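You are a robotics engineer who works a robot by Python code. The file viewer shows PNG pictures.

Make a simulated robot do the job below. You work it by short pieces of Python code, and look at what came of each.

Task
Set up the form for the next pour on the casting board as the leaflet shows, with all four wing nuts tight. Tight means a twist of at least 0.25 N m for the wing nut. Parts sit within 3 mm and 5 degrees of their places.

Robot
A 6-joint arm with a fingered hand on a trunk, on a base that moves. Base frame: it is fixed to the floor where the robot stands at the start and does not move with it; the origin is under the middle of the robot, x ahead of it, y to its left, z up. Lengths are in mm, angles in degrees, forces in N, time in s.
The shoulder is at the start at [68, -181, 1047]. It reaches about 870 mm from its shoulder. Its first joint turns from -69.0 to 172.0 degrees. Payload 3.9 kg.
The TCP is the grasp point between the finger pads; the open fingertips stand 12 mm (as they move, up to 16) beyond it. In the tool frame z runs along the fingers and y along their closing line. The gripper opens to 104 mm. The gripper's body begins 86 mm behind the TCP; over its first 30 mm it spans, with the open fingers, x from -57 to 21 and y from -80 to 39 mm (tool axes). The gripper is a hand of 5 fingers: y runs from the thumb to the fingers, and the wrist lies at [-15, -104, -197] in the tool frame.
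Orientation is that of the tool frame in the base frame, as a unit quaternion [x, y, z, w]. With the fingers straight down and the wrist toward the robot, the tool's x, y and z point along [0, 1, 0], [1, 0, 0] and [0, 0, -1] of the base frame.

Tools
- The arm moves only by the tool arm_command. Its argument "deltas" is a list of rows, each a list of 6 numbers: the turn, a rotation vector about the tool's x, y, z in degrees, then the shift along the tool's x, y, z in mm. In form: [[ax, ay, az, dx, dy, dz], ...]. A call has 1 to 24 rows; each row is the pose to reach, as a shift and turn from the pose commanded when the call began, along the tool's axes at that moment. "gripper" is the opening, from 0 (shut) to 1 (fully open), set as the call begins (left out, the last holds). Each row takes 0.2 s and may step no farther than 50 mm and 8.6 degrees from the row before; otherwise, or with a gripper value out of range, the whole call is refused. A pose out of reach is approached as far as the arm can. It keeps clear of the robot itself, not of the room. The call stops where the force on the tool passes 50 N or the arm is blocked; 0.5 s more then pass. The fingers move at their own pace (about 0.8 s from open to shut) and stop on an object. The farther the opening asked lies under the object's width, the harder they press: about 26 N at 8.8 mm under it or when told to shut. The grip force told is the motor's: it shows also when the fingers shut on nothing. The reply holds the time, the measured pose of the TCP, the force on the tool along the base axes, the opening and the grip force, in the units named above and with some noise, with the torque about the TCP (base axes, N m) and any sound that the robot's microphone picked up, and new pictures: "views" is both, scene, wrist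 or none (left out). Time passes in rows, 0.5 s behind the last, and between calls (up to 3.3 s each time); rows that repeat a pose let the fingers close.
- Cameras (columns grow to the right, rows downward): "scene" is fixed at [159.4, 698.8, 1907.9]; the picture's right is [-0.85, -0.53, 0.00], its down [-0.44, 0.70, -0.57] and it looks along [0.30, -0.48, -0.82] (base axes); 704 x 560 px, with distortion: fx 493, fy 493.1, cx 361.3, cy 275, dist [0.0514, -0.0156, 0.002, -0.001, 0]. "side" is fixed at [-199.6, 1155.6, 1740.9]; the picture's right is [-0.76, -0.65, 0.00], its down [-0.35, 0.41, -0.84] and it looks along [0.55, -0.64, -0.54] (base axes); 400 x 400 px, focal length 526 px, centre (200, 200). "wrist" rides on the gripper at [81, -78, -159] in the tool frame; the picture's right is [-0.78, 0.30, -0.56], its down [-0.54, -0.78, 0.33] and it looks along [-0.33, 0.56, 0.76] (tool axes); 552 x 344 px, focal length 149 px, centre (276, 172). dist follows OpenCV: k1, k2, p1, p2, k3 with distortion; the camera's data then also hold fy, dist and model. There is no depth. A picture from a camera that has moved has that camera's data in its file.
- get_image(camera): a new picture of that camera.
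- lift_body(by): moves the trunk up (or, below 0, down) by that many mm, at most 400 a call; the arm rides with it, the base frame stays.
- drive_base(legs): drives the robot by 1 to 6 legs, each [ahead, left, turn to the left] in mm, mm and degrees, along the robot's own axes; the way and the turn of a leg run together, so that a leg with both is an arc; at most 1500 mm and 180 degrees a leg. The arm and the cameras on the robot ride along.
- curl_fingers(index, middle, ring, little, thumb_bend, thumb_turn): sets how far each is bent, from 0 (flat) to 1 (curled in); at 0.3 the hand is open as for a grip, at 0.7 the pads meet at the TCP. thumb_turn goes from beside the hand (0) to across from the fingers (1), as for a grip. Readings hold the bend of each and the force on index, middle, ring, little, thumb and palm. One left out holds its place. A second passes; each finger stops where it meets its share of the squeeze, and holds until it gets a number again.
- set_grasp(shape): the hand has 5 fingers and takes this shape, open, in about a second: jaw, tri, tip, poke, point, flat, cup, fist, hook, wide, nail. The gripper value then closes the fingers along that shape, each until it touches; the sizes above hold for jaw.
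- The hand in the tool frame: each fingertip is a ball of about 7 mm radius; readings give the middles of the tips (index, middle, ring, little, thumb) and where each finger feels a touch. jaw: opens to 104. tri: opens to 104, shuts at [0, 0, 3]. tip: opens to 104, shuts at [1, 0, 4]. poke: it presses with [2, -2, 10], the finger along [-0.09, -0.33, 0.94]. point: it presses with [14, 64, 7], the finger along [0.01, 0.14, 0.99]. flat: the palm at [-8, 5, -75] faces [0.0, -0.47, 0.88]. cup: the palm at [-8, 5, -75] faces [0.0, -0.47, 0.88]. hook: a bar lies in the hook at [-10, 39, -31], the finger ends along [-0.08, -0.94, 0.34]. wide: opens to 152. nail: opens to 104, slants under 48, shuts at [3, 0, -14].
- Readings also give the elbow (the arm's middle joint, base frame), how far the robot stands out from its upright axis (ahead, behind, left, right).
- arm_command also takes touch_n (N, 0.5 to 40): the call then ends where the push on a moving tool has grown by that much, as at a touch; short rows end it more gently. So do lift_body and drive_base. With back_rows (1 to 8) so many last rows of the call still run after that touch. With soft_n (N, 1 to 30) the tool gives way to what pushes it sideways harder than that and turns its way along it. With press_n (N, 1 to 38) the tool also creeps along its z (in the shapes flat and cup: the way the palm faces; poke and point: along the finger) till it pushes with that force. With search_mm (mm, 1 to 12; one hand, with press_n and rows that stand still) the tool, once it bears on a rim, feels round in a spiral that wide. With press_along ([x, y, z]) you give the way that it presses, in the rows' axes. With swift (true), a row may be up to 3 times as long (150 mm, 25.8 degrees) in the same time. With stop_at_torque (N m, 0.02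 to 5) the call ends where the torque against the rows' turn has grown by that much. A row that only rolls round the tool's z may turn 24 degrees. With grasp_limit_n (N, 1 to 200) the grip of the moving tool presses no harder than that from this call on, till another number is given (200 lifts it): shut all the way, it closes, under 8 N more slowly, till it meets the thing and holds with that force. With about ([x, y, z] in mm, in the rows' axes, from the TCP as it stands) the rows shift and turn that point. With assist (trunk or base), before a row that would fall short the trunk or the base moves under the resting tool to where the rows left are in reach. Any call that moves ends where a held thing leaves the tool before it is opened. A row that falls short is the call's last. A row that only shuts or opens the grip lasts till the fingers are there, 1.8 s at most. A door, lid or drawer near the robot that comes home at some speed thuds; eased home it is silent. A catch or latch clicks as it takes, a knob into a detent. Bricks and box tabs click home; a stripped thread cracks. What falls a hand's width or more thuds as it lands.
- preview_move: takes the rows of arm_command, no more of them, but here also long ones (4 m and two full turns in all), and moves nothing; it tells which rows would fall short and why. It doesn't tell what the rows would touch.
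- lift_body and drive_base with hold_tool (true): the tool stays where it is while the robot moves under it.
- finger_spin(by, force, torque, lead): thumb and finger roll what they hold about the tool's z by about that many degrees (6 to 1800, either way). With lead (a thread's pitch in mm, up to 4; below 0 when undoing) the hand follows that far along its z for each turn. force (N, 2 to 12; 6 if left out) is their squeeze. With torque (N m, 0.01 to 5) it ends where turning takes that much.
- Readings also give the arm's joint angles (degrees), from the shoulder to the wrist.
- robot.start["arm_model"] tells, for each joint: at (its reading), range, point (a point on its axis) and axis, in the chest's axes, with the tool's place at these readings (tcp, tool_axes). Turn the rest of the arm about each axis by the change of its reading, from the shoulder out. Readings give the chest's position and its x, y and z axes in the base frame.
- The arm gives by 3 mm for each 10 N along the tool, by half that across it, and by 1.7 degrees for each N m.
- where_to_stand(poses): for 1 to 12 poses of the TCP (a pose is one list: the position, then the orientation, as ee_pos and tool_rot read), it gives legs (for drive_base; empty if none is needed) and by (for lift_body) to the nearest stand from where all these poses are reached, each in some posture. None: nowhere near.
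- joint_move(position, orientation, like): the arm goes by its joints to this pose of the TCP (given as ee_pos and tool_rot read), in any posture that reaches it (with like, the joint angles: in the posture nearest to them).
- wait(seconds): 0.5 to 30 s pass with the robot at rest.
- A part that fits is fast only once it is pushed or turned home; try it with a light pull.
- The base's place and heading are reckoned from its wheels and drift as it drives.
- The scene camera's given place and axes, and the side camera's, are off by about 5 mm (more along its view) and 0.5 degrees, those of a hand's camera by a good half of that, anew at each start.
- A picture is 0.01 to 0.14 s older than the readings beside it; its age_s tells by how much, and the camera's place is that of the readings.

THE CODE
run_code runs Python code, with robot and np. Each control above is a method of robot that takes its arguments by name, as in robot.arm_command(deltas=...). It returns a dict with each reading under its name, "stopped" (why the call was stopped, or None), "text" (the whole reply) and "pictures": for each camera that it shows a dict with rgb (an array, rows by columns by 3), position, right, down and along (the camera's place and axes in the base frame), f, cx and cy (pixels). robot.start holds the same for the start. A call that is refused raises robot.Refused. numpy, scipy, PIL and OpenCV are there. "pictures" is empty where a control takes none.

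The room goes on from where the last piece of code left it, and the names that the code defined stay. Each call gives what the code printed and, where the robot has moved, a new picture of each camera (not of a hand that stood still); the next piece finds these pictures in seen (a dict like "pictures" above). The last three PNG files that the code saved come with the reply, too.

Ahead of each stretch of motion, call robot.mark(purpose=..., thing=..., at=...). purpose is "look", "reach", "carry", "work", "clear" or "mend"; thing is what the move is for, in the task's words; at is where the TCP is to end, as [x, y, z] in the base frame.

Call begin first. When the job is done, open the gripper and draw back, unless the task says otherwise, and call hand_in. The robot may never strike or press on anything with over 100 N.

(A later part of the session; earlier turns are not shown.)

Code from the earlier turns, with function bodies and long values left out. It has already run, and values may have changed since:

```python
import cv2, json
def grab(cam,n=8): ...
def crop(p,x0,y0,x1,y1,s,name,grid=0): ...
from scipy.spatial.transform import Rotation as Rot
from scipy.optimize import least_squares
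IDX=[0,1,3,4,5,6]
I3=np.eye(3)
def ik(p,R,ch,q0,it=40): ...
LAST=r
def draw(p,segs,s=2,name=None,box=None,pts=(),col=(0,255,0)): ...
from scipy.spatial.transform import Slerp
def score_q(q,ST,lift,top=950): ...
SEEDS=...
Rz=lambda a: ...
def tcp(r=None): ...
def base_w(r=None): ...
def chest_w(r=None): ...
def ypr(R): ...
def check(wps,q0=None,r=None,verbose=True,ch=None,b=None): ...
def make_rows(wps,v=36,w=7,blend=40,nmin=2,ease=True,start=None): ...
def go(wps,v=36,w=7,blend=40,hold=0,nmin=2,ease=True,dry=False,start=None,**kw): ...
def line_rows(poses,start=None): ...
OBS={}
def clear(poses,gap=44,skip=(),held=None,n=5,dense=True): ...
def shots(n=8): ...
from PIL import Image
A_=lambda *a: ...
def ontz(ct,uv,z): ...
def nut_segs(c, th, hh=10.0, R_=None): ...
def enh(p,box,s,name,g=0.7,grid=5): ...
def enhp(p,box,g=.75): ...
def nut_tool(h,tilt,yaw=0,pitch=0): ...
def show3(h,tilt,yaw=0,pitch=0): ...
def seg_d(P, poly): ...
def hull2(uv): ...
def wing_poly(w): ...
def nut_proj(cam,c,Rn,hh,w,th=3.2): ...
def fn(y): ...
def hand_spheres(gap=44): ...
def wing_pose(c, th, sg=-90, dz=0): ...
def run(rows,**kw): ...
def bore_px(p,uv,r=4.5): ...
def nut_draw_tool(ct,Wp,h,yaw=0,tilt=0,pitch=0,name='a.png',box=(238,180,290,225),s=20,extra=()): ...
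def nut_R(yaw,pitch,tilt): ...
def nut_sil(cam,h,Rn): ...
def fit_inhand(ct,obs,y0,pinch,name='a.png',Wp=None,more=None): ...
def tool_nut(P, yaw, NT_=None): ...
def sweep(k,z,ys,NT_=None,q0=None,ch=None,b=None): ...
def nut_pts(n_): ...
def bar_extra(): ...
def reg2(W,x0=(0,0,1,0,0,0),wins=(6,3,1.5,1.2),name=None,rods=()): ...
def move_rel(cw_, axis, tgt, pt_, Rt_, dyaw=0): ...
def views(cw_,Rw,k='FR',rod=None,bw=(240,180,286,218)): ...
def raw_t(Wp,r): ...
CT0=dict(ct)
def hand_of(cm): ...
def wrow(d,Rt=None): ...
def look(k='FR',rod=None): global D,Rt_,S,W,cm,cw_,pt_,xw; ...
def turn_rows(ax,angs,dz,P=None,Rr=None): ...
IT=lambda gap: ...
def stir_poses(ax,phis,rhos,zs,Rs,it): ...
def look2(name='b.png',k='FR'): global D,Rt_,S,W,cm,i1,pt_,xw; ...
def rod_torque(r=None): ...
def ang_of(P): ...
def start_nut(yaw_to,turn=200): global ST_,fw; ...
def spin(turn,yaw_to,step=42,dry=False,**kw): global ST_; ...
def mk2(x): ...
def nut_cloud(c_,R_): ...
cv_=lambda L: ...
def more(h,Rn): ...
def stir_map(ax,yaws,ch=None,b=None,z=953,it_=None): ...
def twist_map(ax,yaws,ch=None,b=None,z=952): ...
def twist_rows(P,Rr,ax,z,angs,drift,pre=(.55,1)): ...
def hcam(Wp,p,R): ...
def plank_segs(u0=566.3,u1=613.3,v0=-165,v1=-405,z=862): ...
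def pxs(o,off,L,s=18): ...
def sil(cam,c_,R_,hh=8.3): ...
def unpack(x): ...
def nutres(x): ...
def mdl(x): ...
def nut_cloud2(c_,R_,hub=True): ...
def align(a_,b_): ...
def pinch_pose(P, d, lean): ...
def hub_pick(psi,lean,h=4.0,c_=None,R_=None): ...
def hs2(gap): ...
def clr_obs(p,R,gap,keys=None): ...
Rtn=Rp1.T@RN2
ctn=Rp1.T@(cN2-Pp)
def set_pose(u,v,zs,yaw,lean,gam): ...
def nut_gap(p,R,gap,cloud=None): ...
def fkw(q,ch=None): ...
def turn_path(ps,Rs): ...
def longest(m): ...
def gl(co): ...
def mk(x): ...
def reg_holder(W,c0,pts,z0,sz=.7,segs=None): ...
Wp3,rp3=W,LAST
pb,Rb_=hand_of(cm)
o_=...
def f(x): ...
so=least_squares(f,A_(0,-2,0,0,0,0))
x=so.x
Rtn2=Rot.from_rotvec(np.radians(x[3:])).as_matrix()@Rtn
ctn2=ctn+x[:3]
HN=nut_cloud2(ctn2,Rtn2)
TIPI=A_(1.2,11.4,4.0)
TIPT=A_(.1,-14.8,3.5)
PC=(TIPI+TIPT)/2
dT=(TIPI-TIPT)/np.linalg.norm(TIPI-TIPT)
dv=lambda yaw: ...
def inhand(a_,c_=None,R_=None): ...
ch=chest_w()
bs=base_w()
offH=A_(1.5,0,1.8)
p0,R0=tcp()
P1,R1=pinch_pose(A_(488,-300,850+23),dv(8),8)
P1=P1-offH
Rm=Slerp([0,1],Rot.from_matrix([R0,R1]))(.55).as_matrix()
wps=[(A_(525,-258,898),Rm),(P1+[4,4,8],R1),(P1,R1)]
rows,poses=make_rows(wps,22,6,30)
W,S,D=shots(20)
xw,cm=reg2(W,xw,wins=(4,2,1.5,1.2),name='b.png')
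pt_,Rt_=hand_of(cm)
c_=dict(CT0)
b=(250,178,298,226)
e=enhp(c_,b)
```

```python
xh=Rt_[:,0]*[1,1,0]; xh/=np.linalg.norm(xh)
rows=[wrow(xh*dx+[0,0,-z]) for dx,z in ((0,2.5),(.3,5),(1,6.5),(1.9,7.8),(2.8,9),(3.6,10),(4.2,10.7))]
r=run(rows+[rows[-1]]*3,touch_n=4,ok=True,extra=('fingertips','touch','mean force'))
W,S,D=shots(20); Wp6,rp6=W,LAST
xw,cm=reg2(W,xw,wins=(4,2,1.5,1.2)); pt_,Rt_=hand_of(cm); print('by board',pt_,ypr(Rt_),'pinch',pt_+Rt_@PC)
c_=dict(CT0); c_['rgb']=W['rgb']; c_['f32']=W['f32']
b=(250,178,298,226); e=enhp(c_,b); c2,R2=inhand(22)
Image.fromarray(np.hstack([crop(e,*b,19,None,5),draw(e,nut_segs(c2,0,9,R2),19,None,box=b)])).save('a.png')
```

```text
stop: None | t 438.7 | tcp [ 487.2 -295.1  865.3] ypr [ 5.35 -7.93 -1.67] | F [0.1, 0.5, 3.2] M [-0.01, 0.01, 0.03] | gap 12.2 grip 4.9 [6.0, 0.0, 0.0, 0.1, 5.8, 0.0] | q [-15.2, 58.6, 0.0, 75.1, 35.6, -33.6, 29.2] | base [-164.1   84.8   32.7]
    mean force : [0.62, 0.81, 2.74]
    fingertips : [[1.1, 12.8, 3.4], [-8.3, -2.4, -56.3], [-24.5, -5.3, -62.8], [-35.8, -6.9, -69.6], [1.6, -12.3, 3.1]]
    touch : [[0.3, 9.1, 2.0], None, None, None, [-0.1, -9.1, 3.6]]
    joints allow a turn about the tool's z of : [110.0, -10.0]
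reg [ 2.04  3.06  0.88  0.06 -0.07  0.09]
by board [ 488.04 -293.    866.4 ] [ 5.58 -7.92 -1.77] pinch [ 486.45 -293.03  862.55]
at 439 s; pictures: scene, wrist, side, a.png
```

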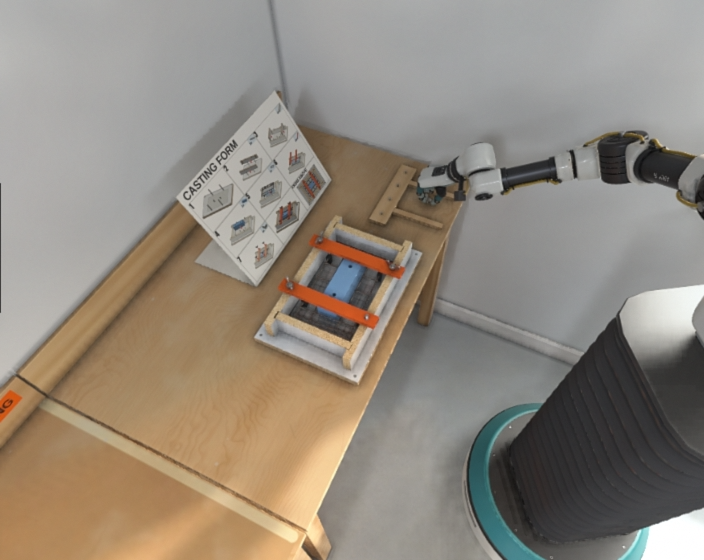

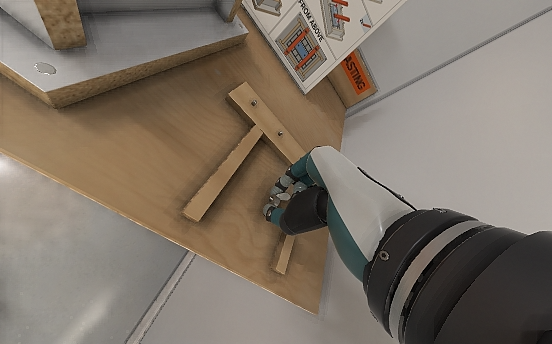

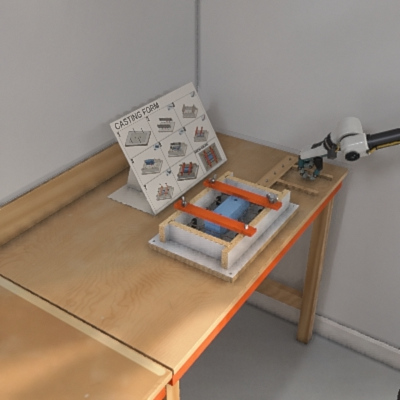

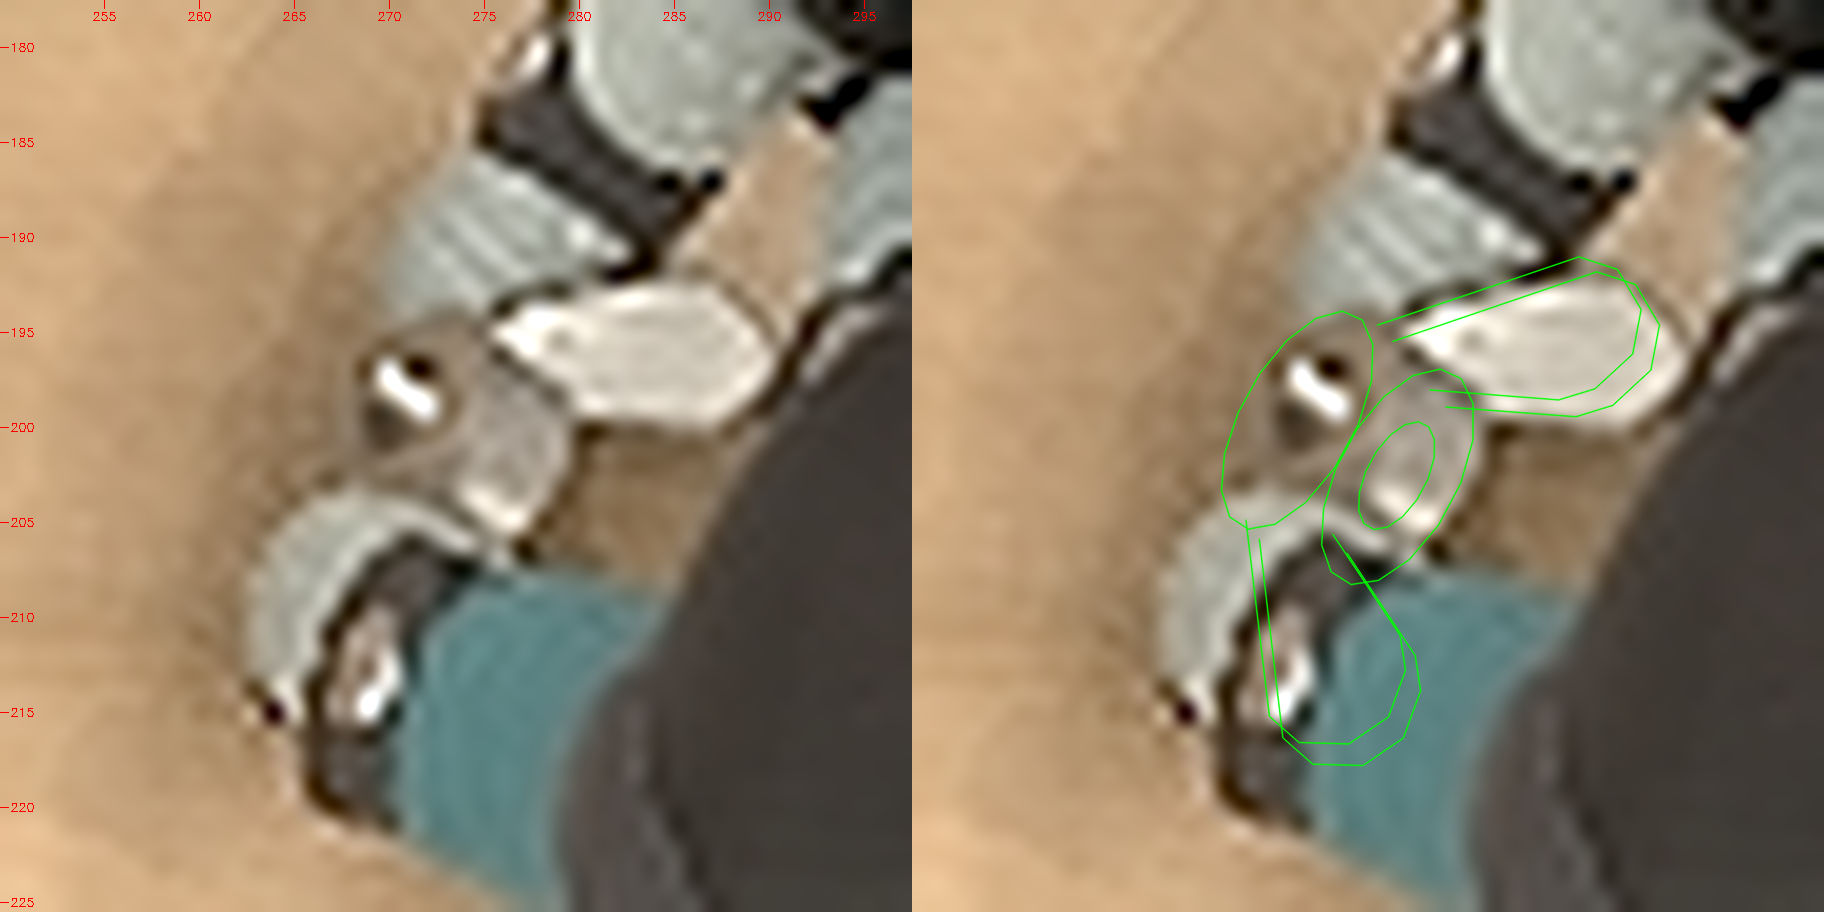

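```python
def fit_hub(o_,c0,R0_,pc0,hpr=(3.5,1.5),sr=8):
    def f(x):
        R_=Rot.from_rotvec(np.radians(x[3:])).as_matrix()@R0_; m=sil(CT0,c0+x[:3],R_,9); pc=R_.T@(pc0-c0-x[:3])
        return np.concatenate([seg_d(v,m[k])/.45 for k,v in o_.items()]+[pc[:2]/1.,[(pc[2]-hpr[0])/hpr[1]],x[3:]/sr])
    so=least_squares(f,np.zeros(6)); x=so.x; R_=Rot.from_rotvec(np.radians(x[3:])).as_matrix()@R0_; c_=c0+x[:3]
    print(x.round(1),'rms',np.sqrt((so.fun**2).mean()).round(2),'pinch',(R_.T@(pc0-c_)).round(1)); return c_,R_
o_=dict(bore=pxs((250,178),(0,0),[(360,420),(375,365),(420,343),(452,370),(435,420),(390,450)],19),
        bot=pxs((250,178),(0,0),[(370,365),(415,325),(470,315),(490,345),(470,410),(420,470)],19),
        hub=pxs((250,178),(0,0),[(575,410),(570,460),(548,510),(515,548)],19),
        A=pxs((250,178),(0,0),[(600,285),(690,268),(745,305),(778,360),(740,410),(690,430),(590,420)],19))
ctn3,Rtn3=fit_hub(o_,c2,R2,A_(.8,0,3.0)); print(ctn3,Rtn3)
Image.fromarray(np.hstack([crop(e,*b,19,None,5),draw(e,nut_segs(ctn3,0,9,Rtn3),19,None,box=b)])).save('a.png')
HN=nut_cloud2(ctn3,Rtn3); print('now: tilt',np.degrees(np.arccos((Rt_@Rtn3)[2,2])),'lowest',(pt_+HN@Rt_.T)[:,2].min())
for lean in (55,60,65,70):
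  for gam in (-2,2):
    ps,Rs=set_pose(482,-298,850,25,lean,gam); ax_=Rs@Rtn3[:,2]; xw_=Rs@Rtn3[:,0]; print(lean,gam,'tilt',np.degrees(np.arccos(ax_[2])).round(0),ax_.round(2),'wing',np.degrees(np.arctan2(xw_[1],xw_[0])).round(0),(ps+Rs@PC).round(1),clr_obs(ps,Rs,13)[:2])
```

```text
[-0.7  1.6 -0.5 -2.6  3.1  5. ] rms 0.73 pinch [ 0.8 -0.5  2.5]
[ 3.31 -0.9   2.76] [[-0.1  -0.08 -0.99]
 [ 0.79 -0.62 -0.03]
 [-0.61 -0.78  0.13]]
now: tilt 89.37286240339137 lowest 849.1455088129038
55 -2 tilt 43.0 [ 0.2  -0.65  0.73] wing 55.0 [ 482. -298.  857.] [('table', (-0.1, [0, -14, 3])), ('strip1', (16.6, [6, 34, -37]))]
55 2 tilt 42.0 [ 0.25 -0.63  0.74] wing 54.0 [ 482. -298.  857.] [('table', (0.4, [0, 14, 4])), ('strip1', (14.2, [6, 34, -37]))]
60 -2 tilt 38.0 [ 0.17 -0.59  0.79] wing 57.0 [ 482.  -298.   856.6] [('table', (-0.4, [0, -14, 3])), ('strip1', (12.8, [6, 34, -37]))]
60 2 tilt 37.0 [ 0.22 -0.56  0.8 ] wing 56.0 [ 482.  -298.   856.6] [('table', (0.1, [0, 14, 4])), ('strip1', (10.5, [6, 34, -37]))]
65 -2 tilt 33.0 [ 0.14 -0.52  0.84] wing 59.0 [ 482.  -298.   856.3] [('table', (-0.8, [0, -14, 3])), ('strip1', (9.1, [6, 34, -37]))]
65 2 tilt 32.0 [ 0.19 -0.5   0.85] wing 58.0 [ 482.  -298.   856.3] [('table', (-0.3, [0, 14, 4])), ('strip1', (6.9, [6, 34, -37]))]
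70 -2 tilt 28.0 [ 0.11 -0.46  0.88] wing 60.0 [ 482.  -298.   855.8] [('table', (-1.3, [0, -14, 3])), ('strip1', (4.2, [4, -31, -84]))]
70 2 tilt 27.0 [ 0.16 -0.43  0.89] wing 60.0 [ 482.  -298.   855.8] [('table', (-0.7, [0, 14, 4])), ('strip1', (2.3, [6, 34, -52]))]
at 439 s; pictures: a.png
```

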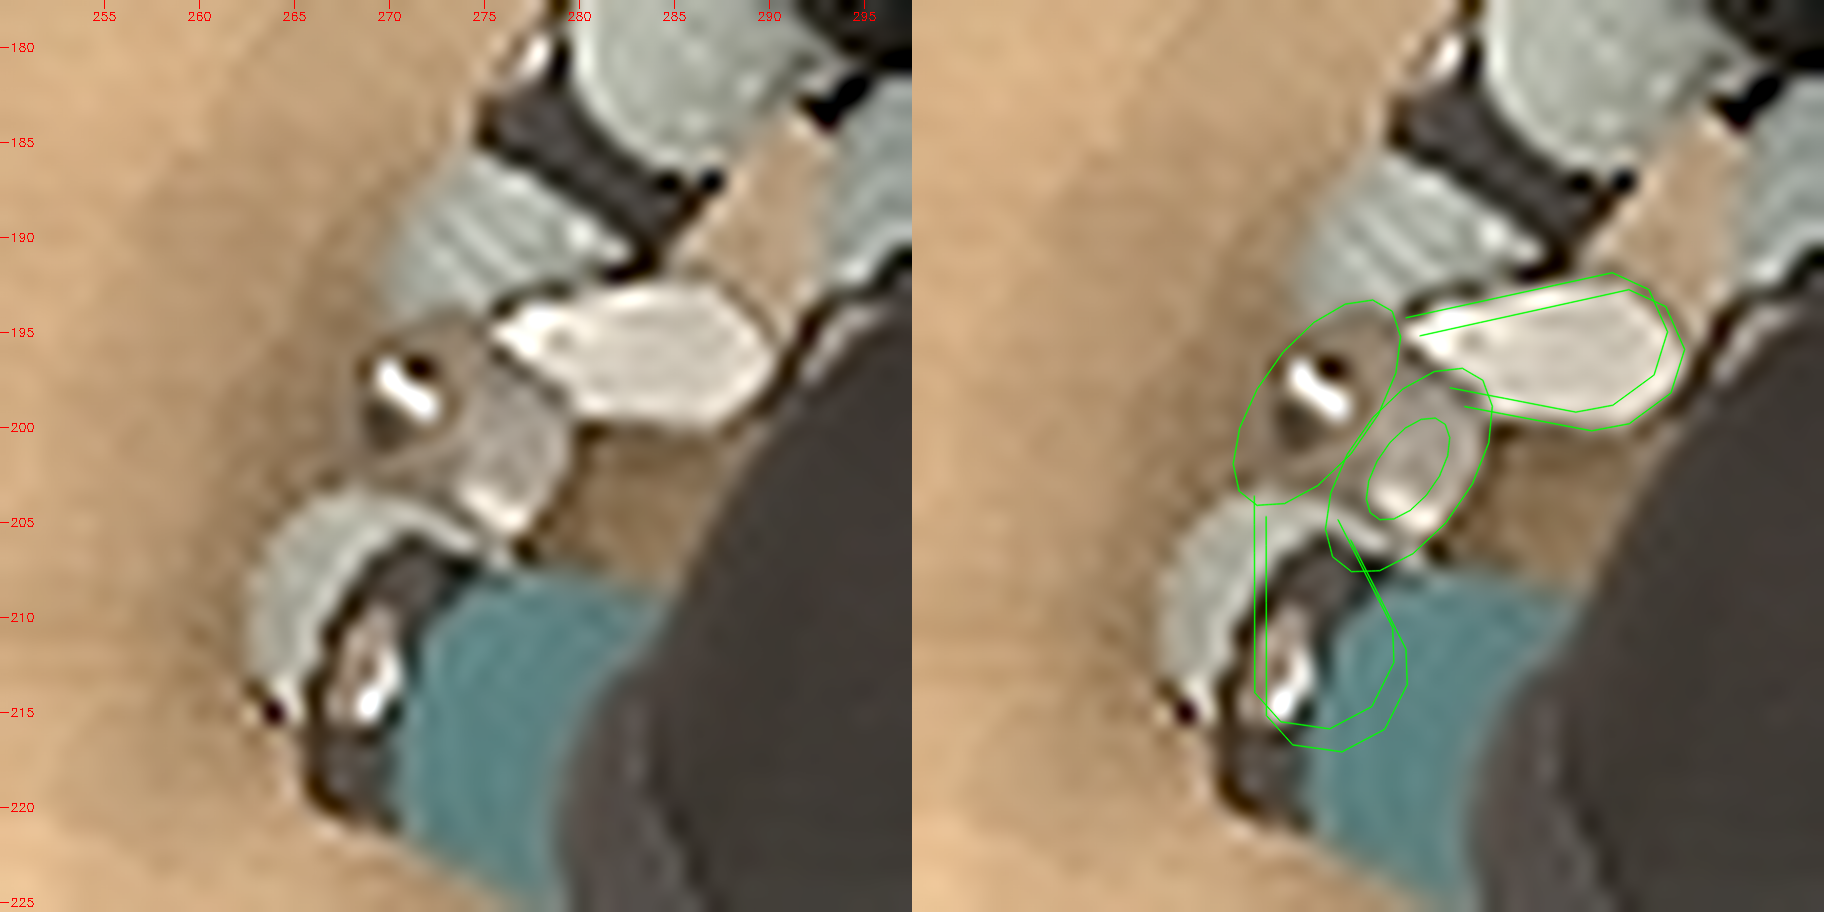

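```python
TIPI=A_(1.2,12.3,3.6); TIPT=A_(.6,-13.6,3.2); PC=(TIPI+TIPT)/2
offH=A_(1.0,2.0,1.0); p0,R0=tcp(); pc0=pt_+Rt_@PC
poses=[]; n=14
for k in range(1,n+1):
    t=k/n; t2=t*t*(3-2*t)*.35+t*.65; yaw=8+(26-8)*min(1,t2*1.15); ln=8.5+(67-8.5)*t2
    P=pc0+(A_(480,-301,864)-pc0)*t2+[0,0,2.5*np.sin(np.pi*min(1,t*1.0)**.6)]
    d=dv(yaw); d[2]=-.0; poses.append(pinch_pose(P,d,ln))
for p,R in poses[::2]+poses[-1:]: print((p+R@PC).round(1),ypr(R).round(0),clr_obs(p,R,13)[:2],'cam',(p+R@[84,-83,-166]).round(0),'nut low',(p+HN@R.T)[:,2].min().round(1))
posr=[(p-(pt_-p0),R0@Rt_.T@R) for p,R in poses]; qs=check([tcp()]+posr); print(np.abs(np.diff(qs,axis=0)).max())
rows=line_rows(poses,(pt_,Rt_)); print(robot.preview_move(deltas=rows)['text'].split('\n')[0])
```

```text
[ 487.1 -293.1  864.5] [  7. -11.  -2.] [('table', (7.6, [0, 14, 4])), ('strip2', (41.0, [0, -14, 3]))] cam [ 387. -189. 1012.] nut low 851.6
[ 486.1 -294.1  865.5] [  9. -19.  -2.] [('table', (8.7, [0, -14, 3])), ('strip2', (39.5, [0, -14, 3]))] cam [ 378. -177.  996.] nut low 854.1
[ 485.  -295.4  865.7] [ 12. -28.  -2.] [('table', (9.0, [0, -14, 3])), ('strip2', (37.6, [0, -14, 3]))] cam [ 366. -166.  973.] nut low 856.3
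[ 483.7 -296.8  865.6] [ 15. -38.  -3.] [('table', (9.0, [0, -14, 3])), ('strip1', (33.3, [5, 34, -23]))] cam [ 352. -160.  945.] nut low 857.8
[ 482.5 -298.2  865.3] [ 18. -47.  -4.] [('table', (8.6, [0, -14, 3])), ('strip1', (28.5, [5, 34, -23]))] cam [ 339. -159.  915.] nut low 857.8
[ 481.3 -299.5  864.8] [ 21. -56.  -5.] [('table', (8.2, [0, -14, 3])), ('strip1', (22.2, [6, 34, -37]))] cam [ 328. -164.  886.] nut low 857.9
[ 480.4 -300.6  864.3] [ 21. -64.  -6.] [('table', (7.7, [0, -14, 3])), ('strip1', (16.9, [6, 34, -37]))] cam [ 324. -167.  860.] nut low 858.0
[ 480. -301.  864.] [ 20. -67.  -7.] [('table', (7.4, [0, -14, 3])), ('strip1', (14.8, [6, 34, -52]))] cam [ 324. -168.  850.] nut low 858.0
  check: joint margin 47, self 143 mm, room 42 mm, |q6| 34 end q [-11.  39.  62. -60. -37.  48.]
8.559120543273096
every row is in reach
at 439 s; pictures: scene, wrist, side
```

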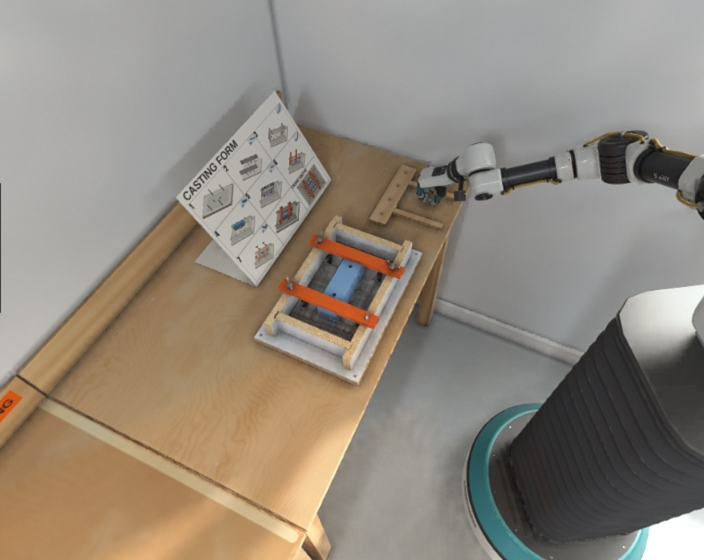

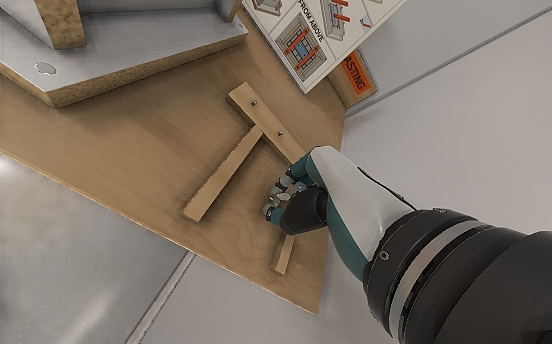

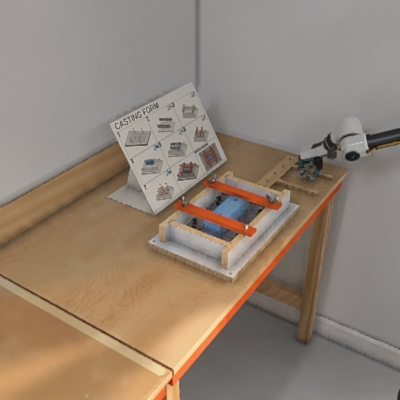

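```python
r=run(rows,touch_n=7,ok=True,extra=('fingertips','touch'))
W,S,D=shots(20); Wp7,rp7=W,LAST
p,R=tcp(); print('pinch (reading)',p+R@PC,'tilt',np.degrees(np.arccos((R@Rtn3)[2,2])))
c_=dict(CT0); c_['rgb']=W['rgb']; c_['f32']=W['f32']
b=(250,178,298,226); e=enhp(c_,b)
Image.fromarray(np.hstack([crop(e,*b,19,None,5),draw(e,nut_segs(ctn3,0,9,Rtn3),19,None,box=b)])).save('a.png')
```

```text
stop: None | t 442.9 | tcp [ 478.8 -300.4  864.2] ypr [ 20.18 -66.43  -6.3 ] | F [0.5, 0.5, -0.2] M [-0.01, 0.0, -0.01] | gap 9.8 grip 4.8 [4.7, 0.0, 0.0, 0.1, 4.5, 0.0] | q [-11.6, 38.6, 0.0, 63.0, -59.1, -37.0, 47.6] | base [-164.1   84.8   32.7]
    fingertips : [[0.4, 11.8, 3.9], [-8.3, -2.5, -56.9], [-24.5, -5.3, -62.8], [-35.8, -6.9, -69.6], [0.9, -15.1, 3.5]]
    touch : [[1.3, 7.4, 3.6], None, None, None, [0.8, -9.4, 2.6]]
    joints allow a turn about the tool's z of : [70.0, -130.0]
pinch (reading) [ 479.49 -303.16  862.  ] tilt 30.95471549782367
at 443 s; pictures: scene, wrist, side, a.png
```

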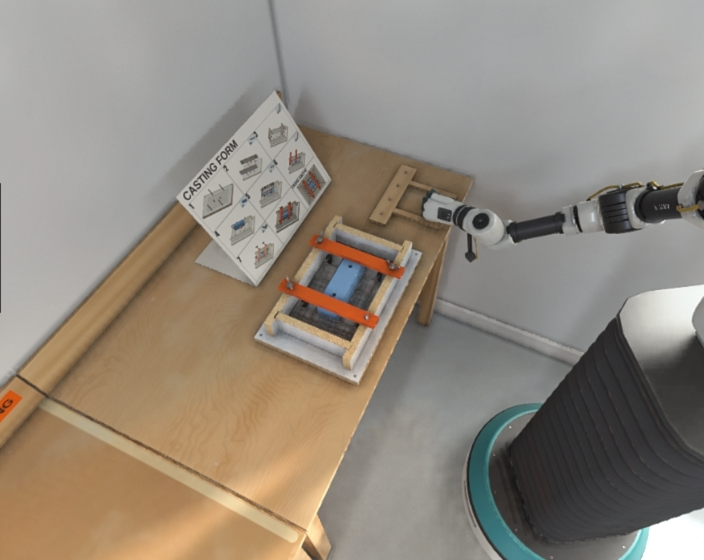

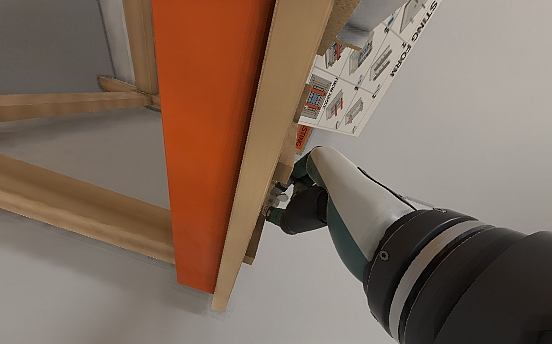

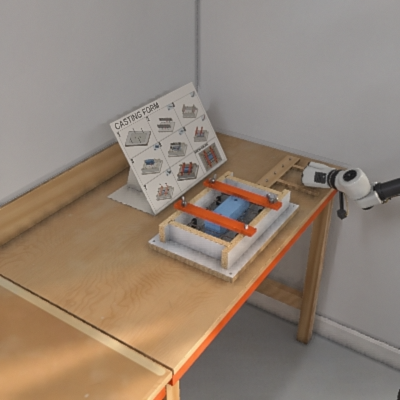

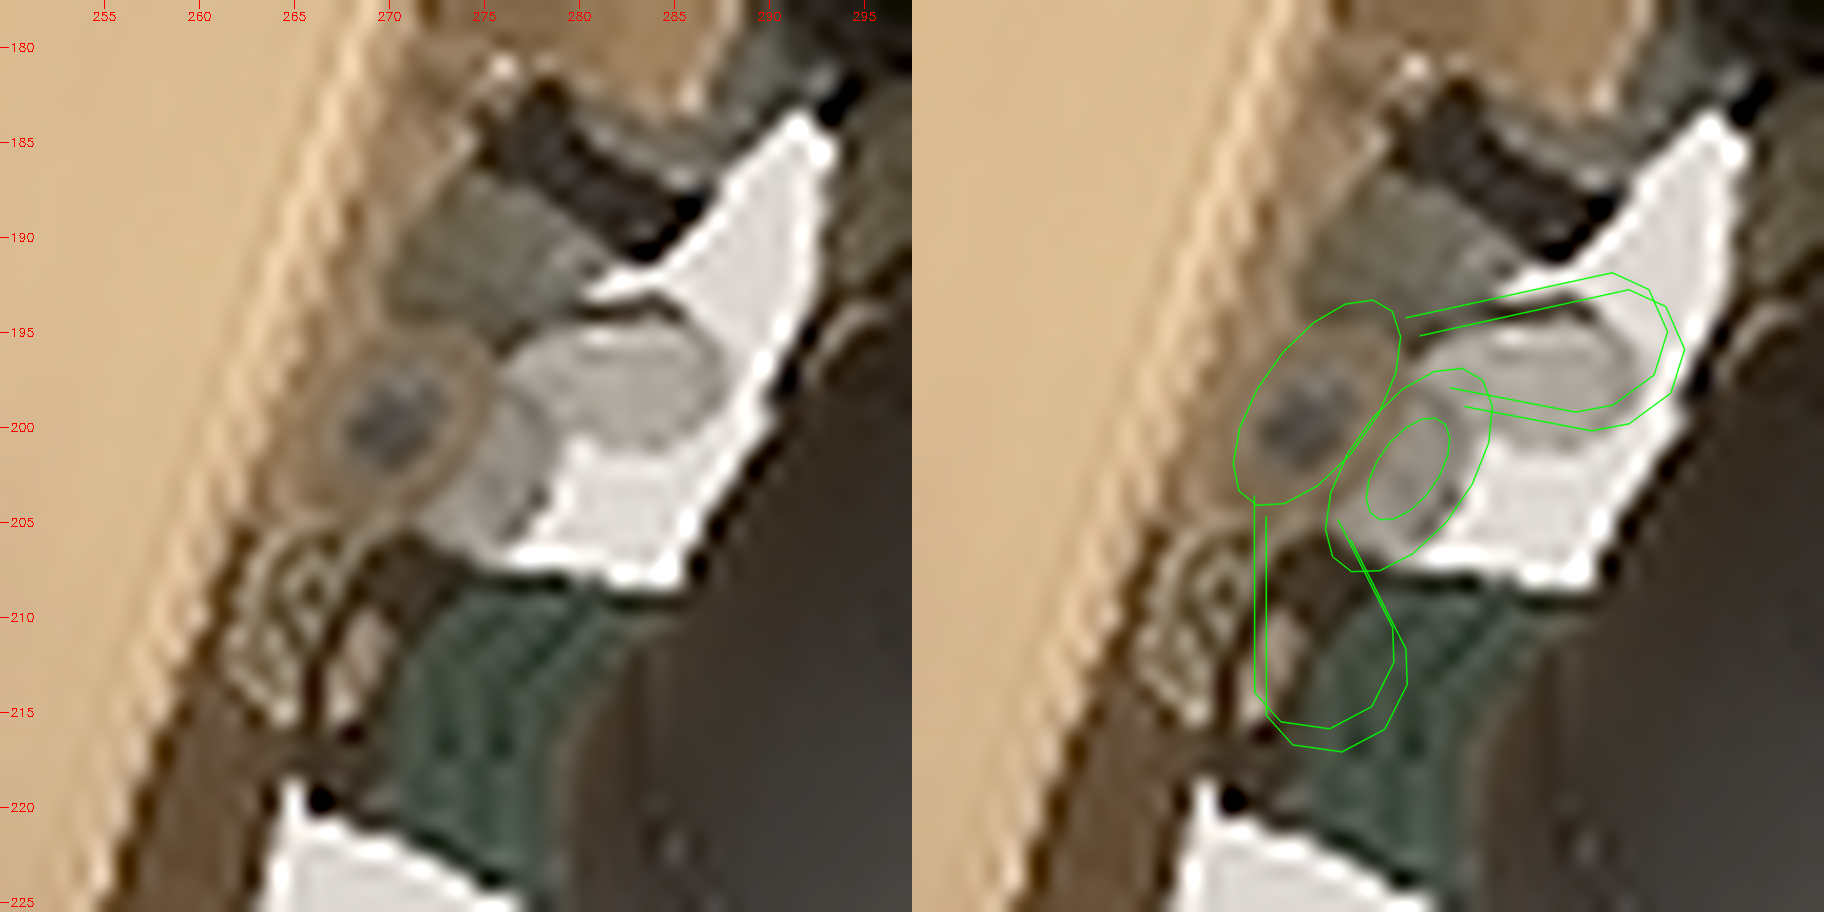

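```python
o_=dict(bore=pxs((250,178),(0,0),[(340,440),(365,390),(420,365),(452,400),(432,450),(385,478)],19),
        bot=pxs((250,178),(0,0),[(300,440),(330,370),(440,325),(490,365),(485,430),(445,485),(400,515)],19),
        hub=pxs((250,178),(0,0),[(560,450),(550,500),(505,548)],19),
        A=pxs((250,178),(0,0),[(650,292),(690,312),(725,370),(700,425),(640,452),(590,445)],19))
ctn4,Rtn4=fit_hub(o_,ctn2,Rtn2,A_(.9,-1.2,3.4)); ax_=R@Rtn4[:,2]; print('tilt',np.degrees(np.arccos(ax_[2])),ax_)
c0=hcam(W,p+offH,R); print(c0['position'])
def box_segs(c,Rb,h):
    V=np.array([[i,j,k] for i in(-1,1) for j in(-1,1) for k in(-1,1)])*np.array(h)@Rb.T+c
    return [(V[a_],V[b_]) for a_ in range(8) for b_ in range(a_+1,8) if bin(a_^b_).count('1')==1]
sg=box_segs(*OBS['strip1'])+box_segs(*OBS['strip2'])+[(A_(402,-450,850),A_(402,0,850))]+[(p+offH+R@a_,p+offH+R@b_) for a_,b_ in nut_segs(ctn4,0,9,Rtn4)]
b=(230,110,370,270); e=enhp(c0,b,.6)
Image.fromarray(np.hstack([crop(e,*b,6,None,10),draw(e,sg,6,None,box=b)])).save('a.png')
Image.fromarray(np.hstack([cv2.resize(crop(enhp(D,(280,145,370,225)),280,145,370,225,10,None,10),(900,800)),cv2.resize(crop(enhp(S,(395,170,495,260)),395,170,495,260,9,None,10),(900,800))])).save('b.png')
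```

```text
[-0.   0.1  0.8  0.5 -3.5  1.9] rms 0.56 pinch [ 1.2 -0.3  2.7]
tilt 46.13273691205275 [ 0.3  -0.66  0.69]
[ 332.5  -172.09  850.56]
at 443 s; pictures: a.png, b.png
```

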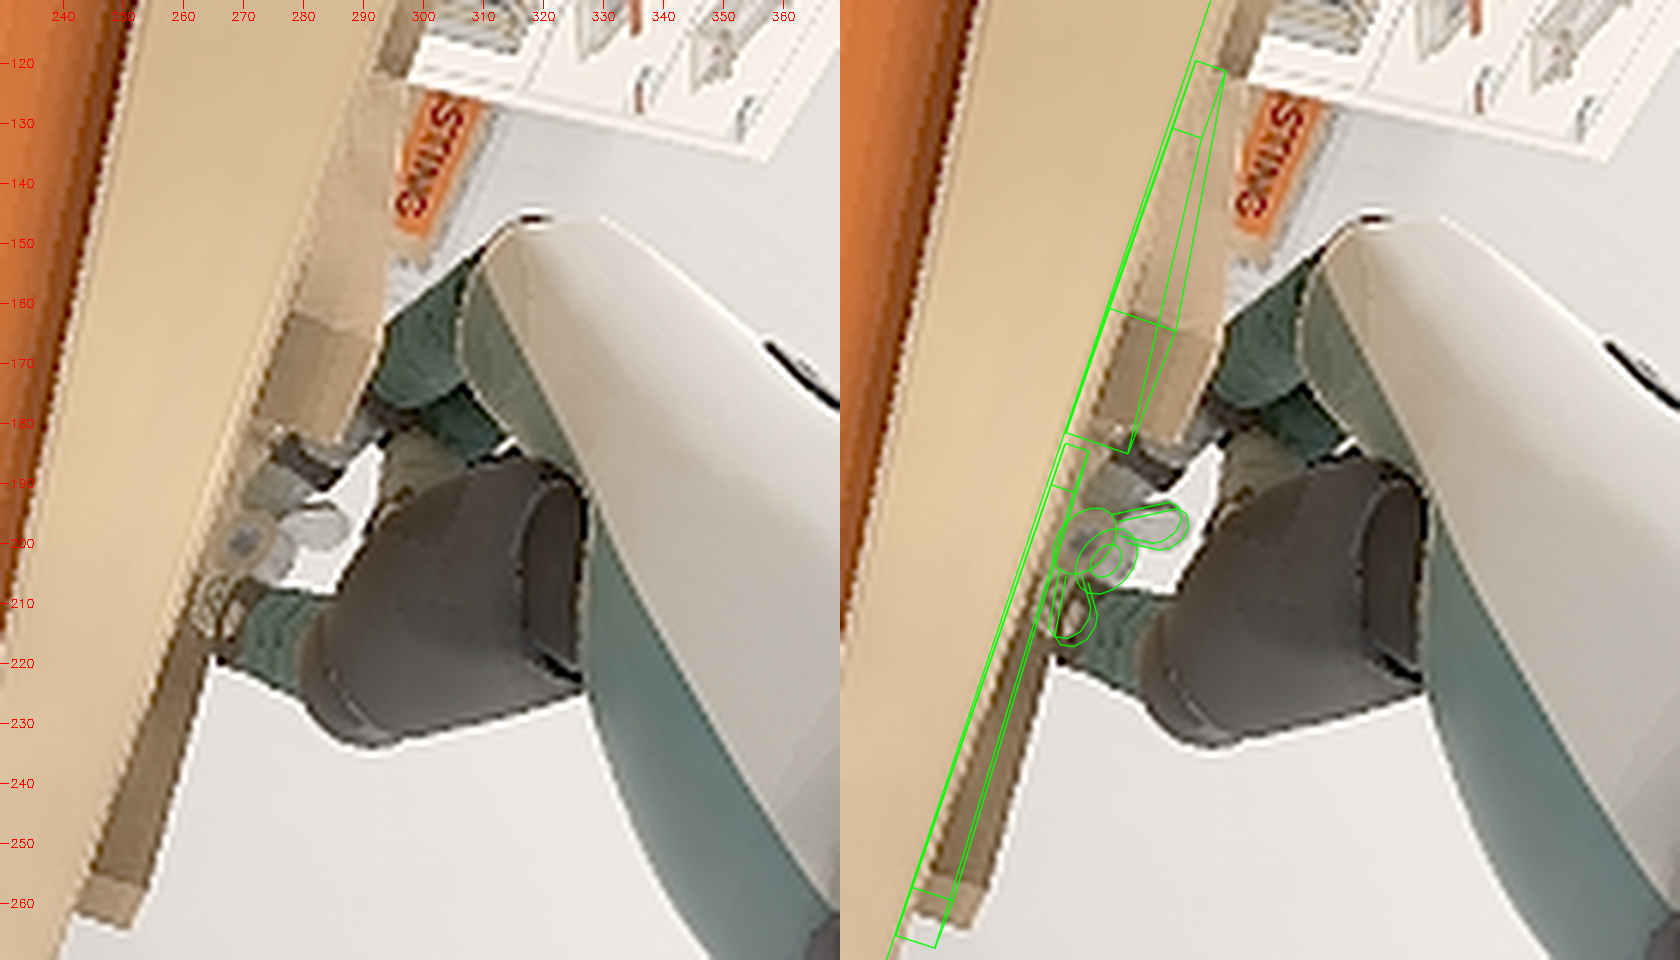

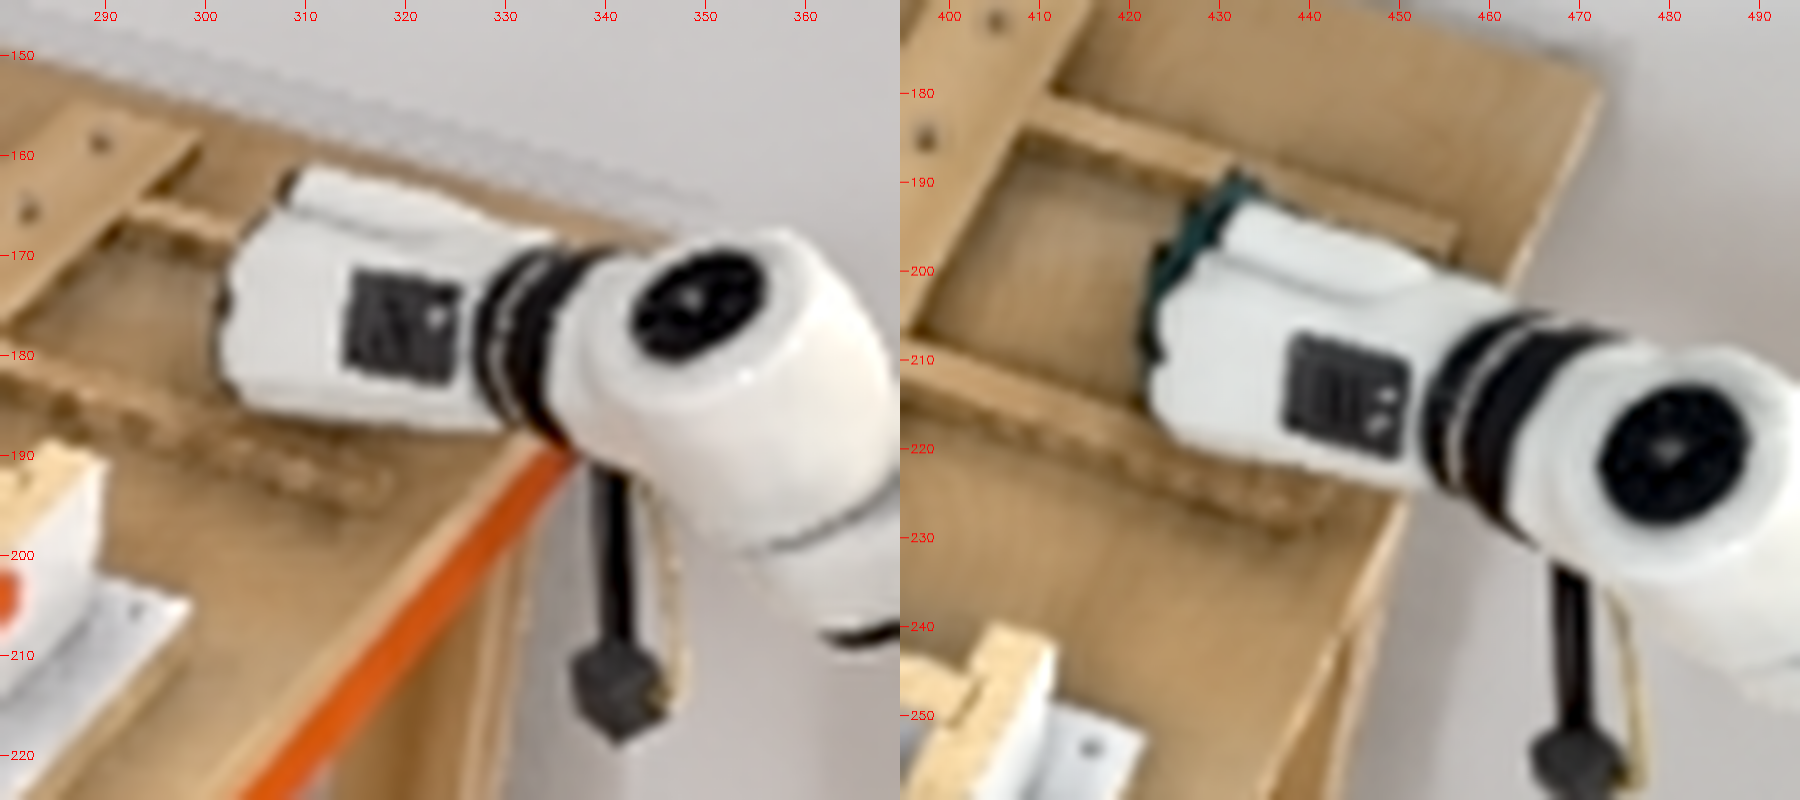

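```python
OBS['strip1']=(A_(495,-225.5,856),I3,[73,8.5,6]); OBS['strip2']=(A_(495,-349,856),I3,[73,9,6])
p0,R0=tcp(); pcr=p0+R0@PC; dw=R0@dT; dw[2]=0; dw/=np.linalg.norm(dw)
poses=[]
for a_ in (2.5,5,7,8.4,9):
    R_=Rot.from_rotvec(-np.radians(a_)*dw).as_matrix()@R0; poses.append((pcr-R_@PC,R_))
print('tilt',np.degrees(np.arccos((R_@Rtn4)[2,2]))); check([tcp()]+poses); print(clr_obs(poses[-1][0]+[1,2,-.5],R_,13)[:3])
r=run(line_rows(poses)+line_rows(poses[-1:])*2,touch_n=3,ok=True,extra=('fingertips','touch','mean force'))
p,R=tcp(); print('pinch (reading)',p+R@PC,'tilt',np.degrees(np.arccos((R@Rtn4)[2,2])))
W=grab('wrist',12); b=(230,110,370,270); crop(enhp(W,b,.6),*b,6,'a.png',10)
```

```text
tilt 37.137099309994106
  check: joint margin 40, self 133 mm, room 48 mm, |q6| 36 end q [ -8.  36.  55. -75. -40.  55.]
[('strip1', (-1.7, [6, 22, -76])), ('table', (4.9, [0, -14, 3])), ('strip2', (26.0, [0, -14, 3]))]
stop: None | t 444.4 | tcp [ 478.6 -300.1  863.8] ypr [ 16.97 -75.28  -9.59] | F [0.2, -0.9, 0.8] M [-0.02, 0.0, 0.0] | gap 9.7 grip 4.8 [5.2, 0.1, 0.0, 0.0, 5.2, 0.0] | q [-8.5, 36.0, 0.0, 56.2, -74.6, -40.4, 54.1] | base [-164.1   84.8   32.7]
    mean force : [-0.49, -0.15, 0.23]
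    fingertips : [[0.4, 11.8, 3.9], [-8.3, -2.5, -56.9], [-24.5, -5.3, -62.8], [-35.8, -6.9, -69.6], [1.7, -13.5, 2.8]]
    touch : [[1.1, 7.2, 4.8], None, None, None, [1.4, -9.2, 2.9]]
    joints allow a turn about the tool's z of : [50.0, -120.0]
pinch (reading) [ 479.45 -303.12  862.05] tilt 37.21846932808546
at 444 s; pictures: scene, wrist, side, a.png
```

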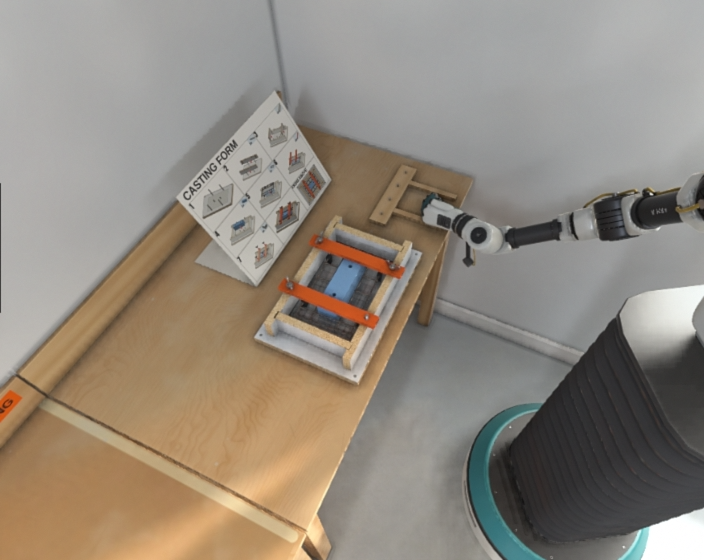

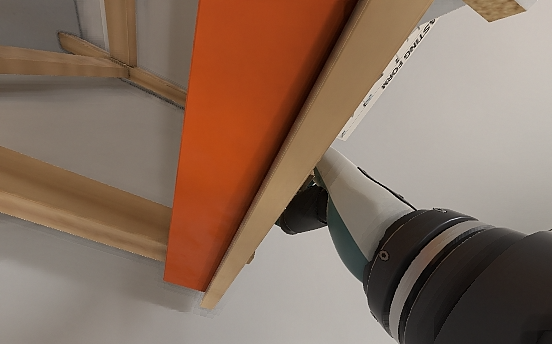

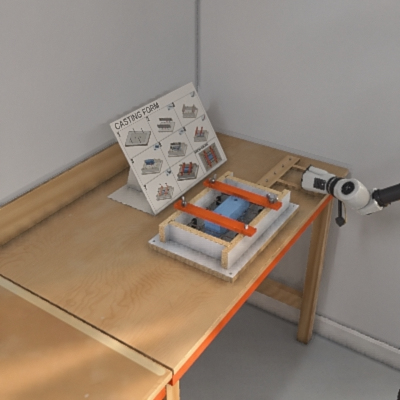

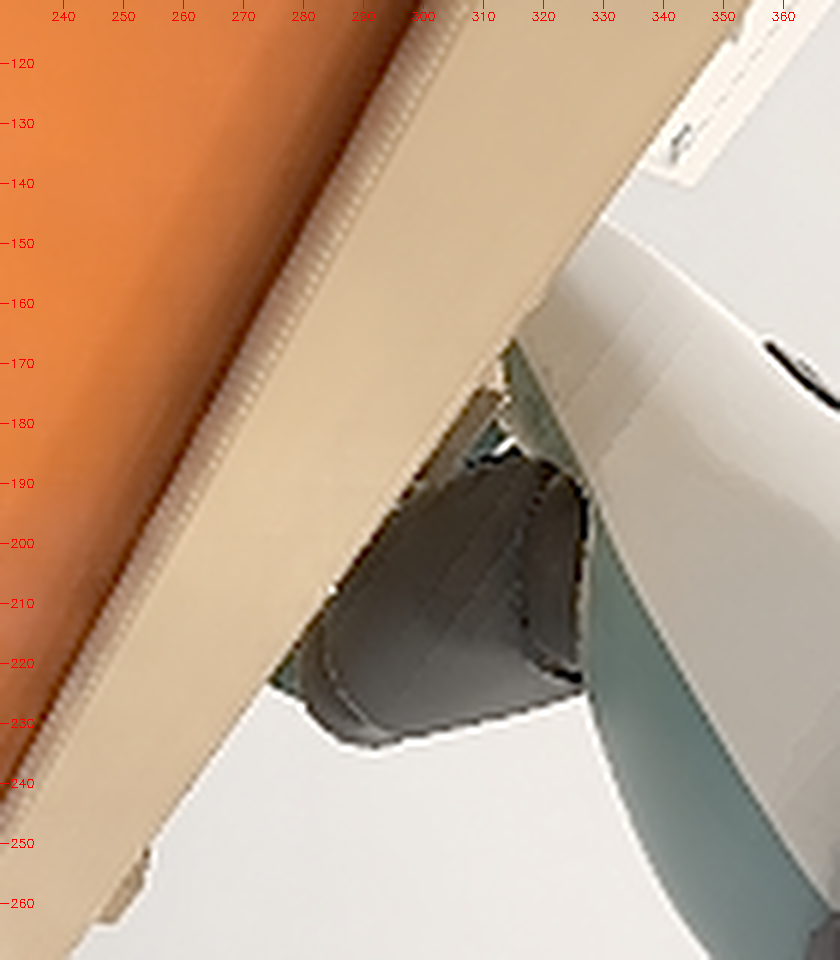

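```python
p0,R0=tcp(); pcr=p0+R0@PC
def leanby(a_,dz): 
    R_=Rot.from_rotvec(np.radians(a_)*dw).as_matrix()@R0; return (pcr+[0,0,dz]-R_@PC,R_)
Ph,Rh=wing_pose(A_(479,-302,850),58); Ph=Ph+[0,0,30]
u1,u2=leanby(3,14),leanby(12,32)
sl=Slerp([0,1],Rot.from_matrix([u2[1],Rh]))
wps=[u1,u2,((u2[0]+Ph)/2+[0,0,4],sl(.5).as_matrix()),(Ph,Rh)]
rows,poses=make_rows(wps,16,7.6,12); print(len(rows))
OBS['n1']=(A_(480,-301,860.5),Rz(58),[22,9,10.5])
clear([(p+[1,2,0],R) for p,R in poses[2:]],42,(),n=4); qs=check([tcp()]+poses); print(np.abs(np.diff(qs,axis=0)).max())
for p,R in poses: print(p.round(0),ypr(R).round(0),[(k,v[0]) for k,v in clr_obs(p+[1,2,0],R,42)[:3]])
print(robot.preview_move(deltas=rows)['text'].split('\n')[0])
```

```text
15
  clear: [('n1', 15, [0, -28, 3]), ('strip2', 26, [0, 28, 4]), ('table', 35, [0, -28, 3]), ('strip1', 42, [5, 45, -23])]
  check: joint margin 40, self 132 mm, room 51 mm, |q6| 40 end q [-19.  63.  81.  26. -52.  77.]
14.444815840313368
[ 479. -300.  872.] [ 18. -73.  -9.] [('n1', -1.4), ('strip1', 9.8), ('table', 13.1)]
[ 479. -300.  887.] [ 20. -68.  -6.] [('n1', 8.0), ('table', 28.0), ('strip2', 28.2)]
[ 479. -301.  897.] [ 17. -61.  -7.] [('n1', 16.4), ('strip2', 34.6), ('table', 36.5)]
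[ 478. -302.  897.] [ 11. -56. -10.] [('n1', 16.5), ('strip2', 35.0), ('table', 36.0)]
[ 477. -303.  898.] [  5. -50. -12.] [('n1', 16.9), ('table', 35.7), ('strip2', 35.7)]
[ 477. -305.  899.] [  0. -44. -12.] [('n1', 17.6), ('table', 35.6), ('strip2', 36.7)]
[ 476. -306.  900.] [ -4. -38. -12.] [('n1', 18.7), ('table', 35.8), ('strip2', 38.0)]
[ 476. -307.  901.] [ -8. -33. -11.] [('n1', 19.9), ('table', 36.3), ('strip2', 39.6)]
[ 475. -308.  900.] [-12. -27. -10.] [('n1', 20.5), ('table', 36.1), ('strip2', 40.7)]
[ 474. -309.  900.] [-16. -21.  -9.] [('n1', 21.0), ('table', 35.8), ('strip2', 38.9)]
[ 474. -310.  899.] [-20. -16.  -7.] [('n1', 21.5), ('table', 35.8), ('strip2', 36.0)]
[ 473. -312.  898.] [-24. -10.  -5.] [('n1', 22.1), ('strip2', 33.0), ('table', 36.0)]
[ 472. -313.  898.] [-28.  -5.  -3.] [('n1', 22.8), ('strip2', 30.1), ('table', 36.5)]
[ 472. -314.  897.] [-31.  -1.  -1.] [('n1', 22.7), ('strip2', 28.0), ('table', 37.0)]
[ 472. -314.  897.] [-32.   0.   0.] [('n1', 22.2), ('strip2', 27.2), ('table', 36.4)]
every row is in reach
at 444 s; pictures: scene, wrist, side
```

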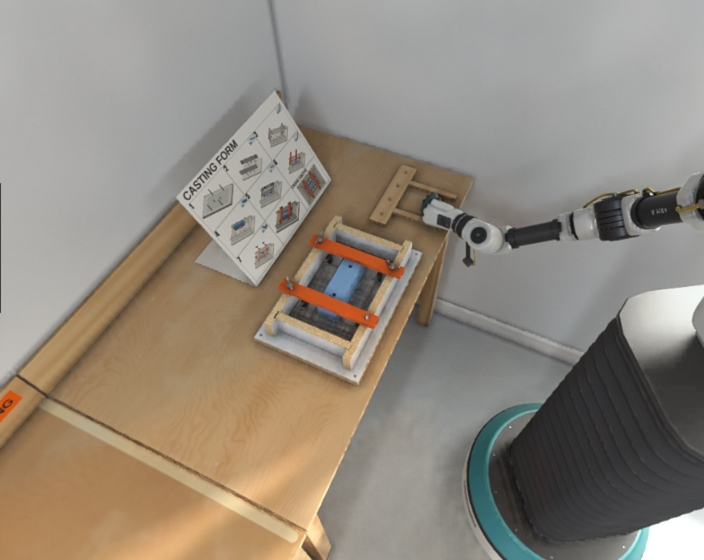

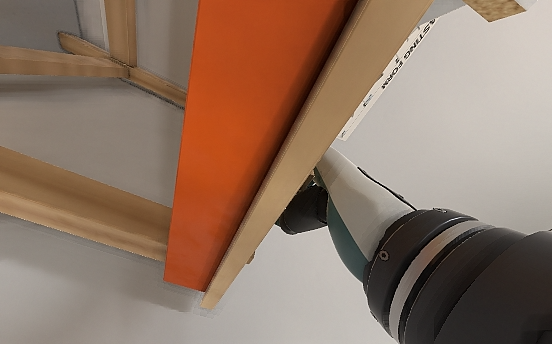

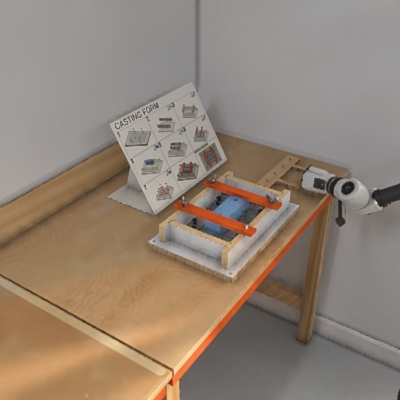

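```python
r=run([[0]*6]*3+rows,gripper=0.55,ok=True)
W,S,D=shots(20); Wq1,rq1=W,LAST
b=(225,165,305,235); crop(enhp(W,b),*b,14,'a.png',5)
```

```text
stop: None | t 449.6 | tcp [ 473.1 -314.6  897.2] ypr [-31.48   0.01  -0.41] | F [0.1, -0.4, 0.4] M [0.01, 0.0, -0.02] | gap 57.9 grip 0.1 [0.0, 0.1, 0.0, 0.0, 0.0, 0.1] | q [-20.7, 64.0, 0.0, 82.4, 26.0, -51.4, 78.9] | base [-164.1   84.8   32.7]
    joints allow a turn about the tool's z of : [80.0, -30.0]
at 450 s; pictures: scene, wrist, side, a.png
```

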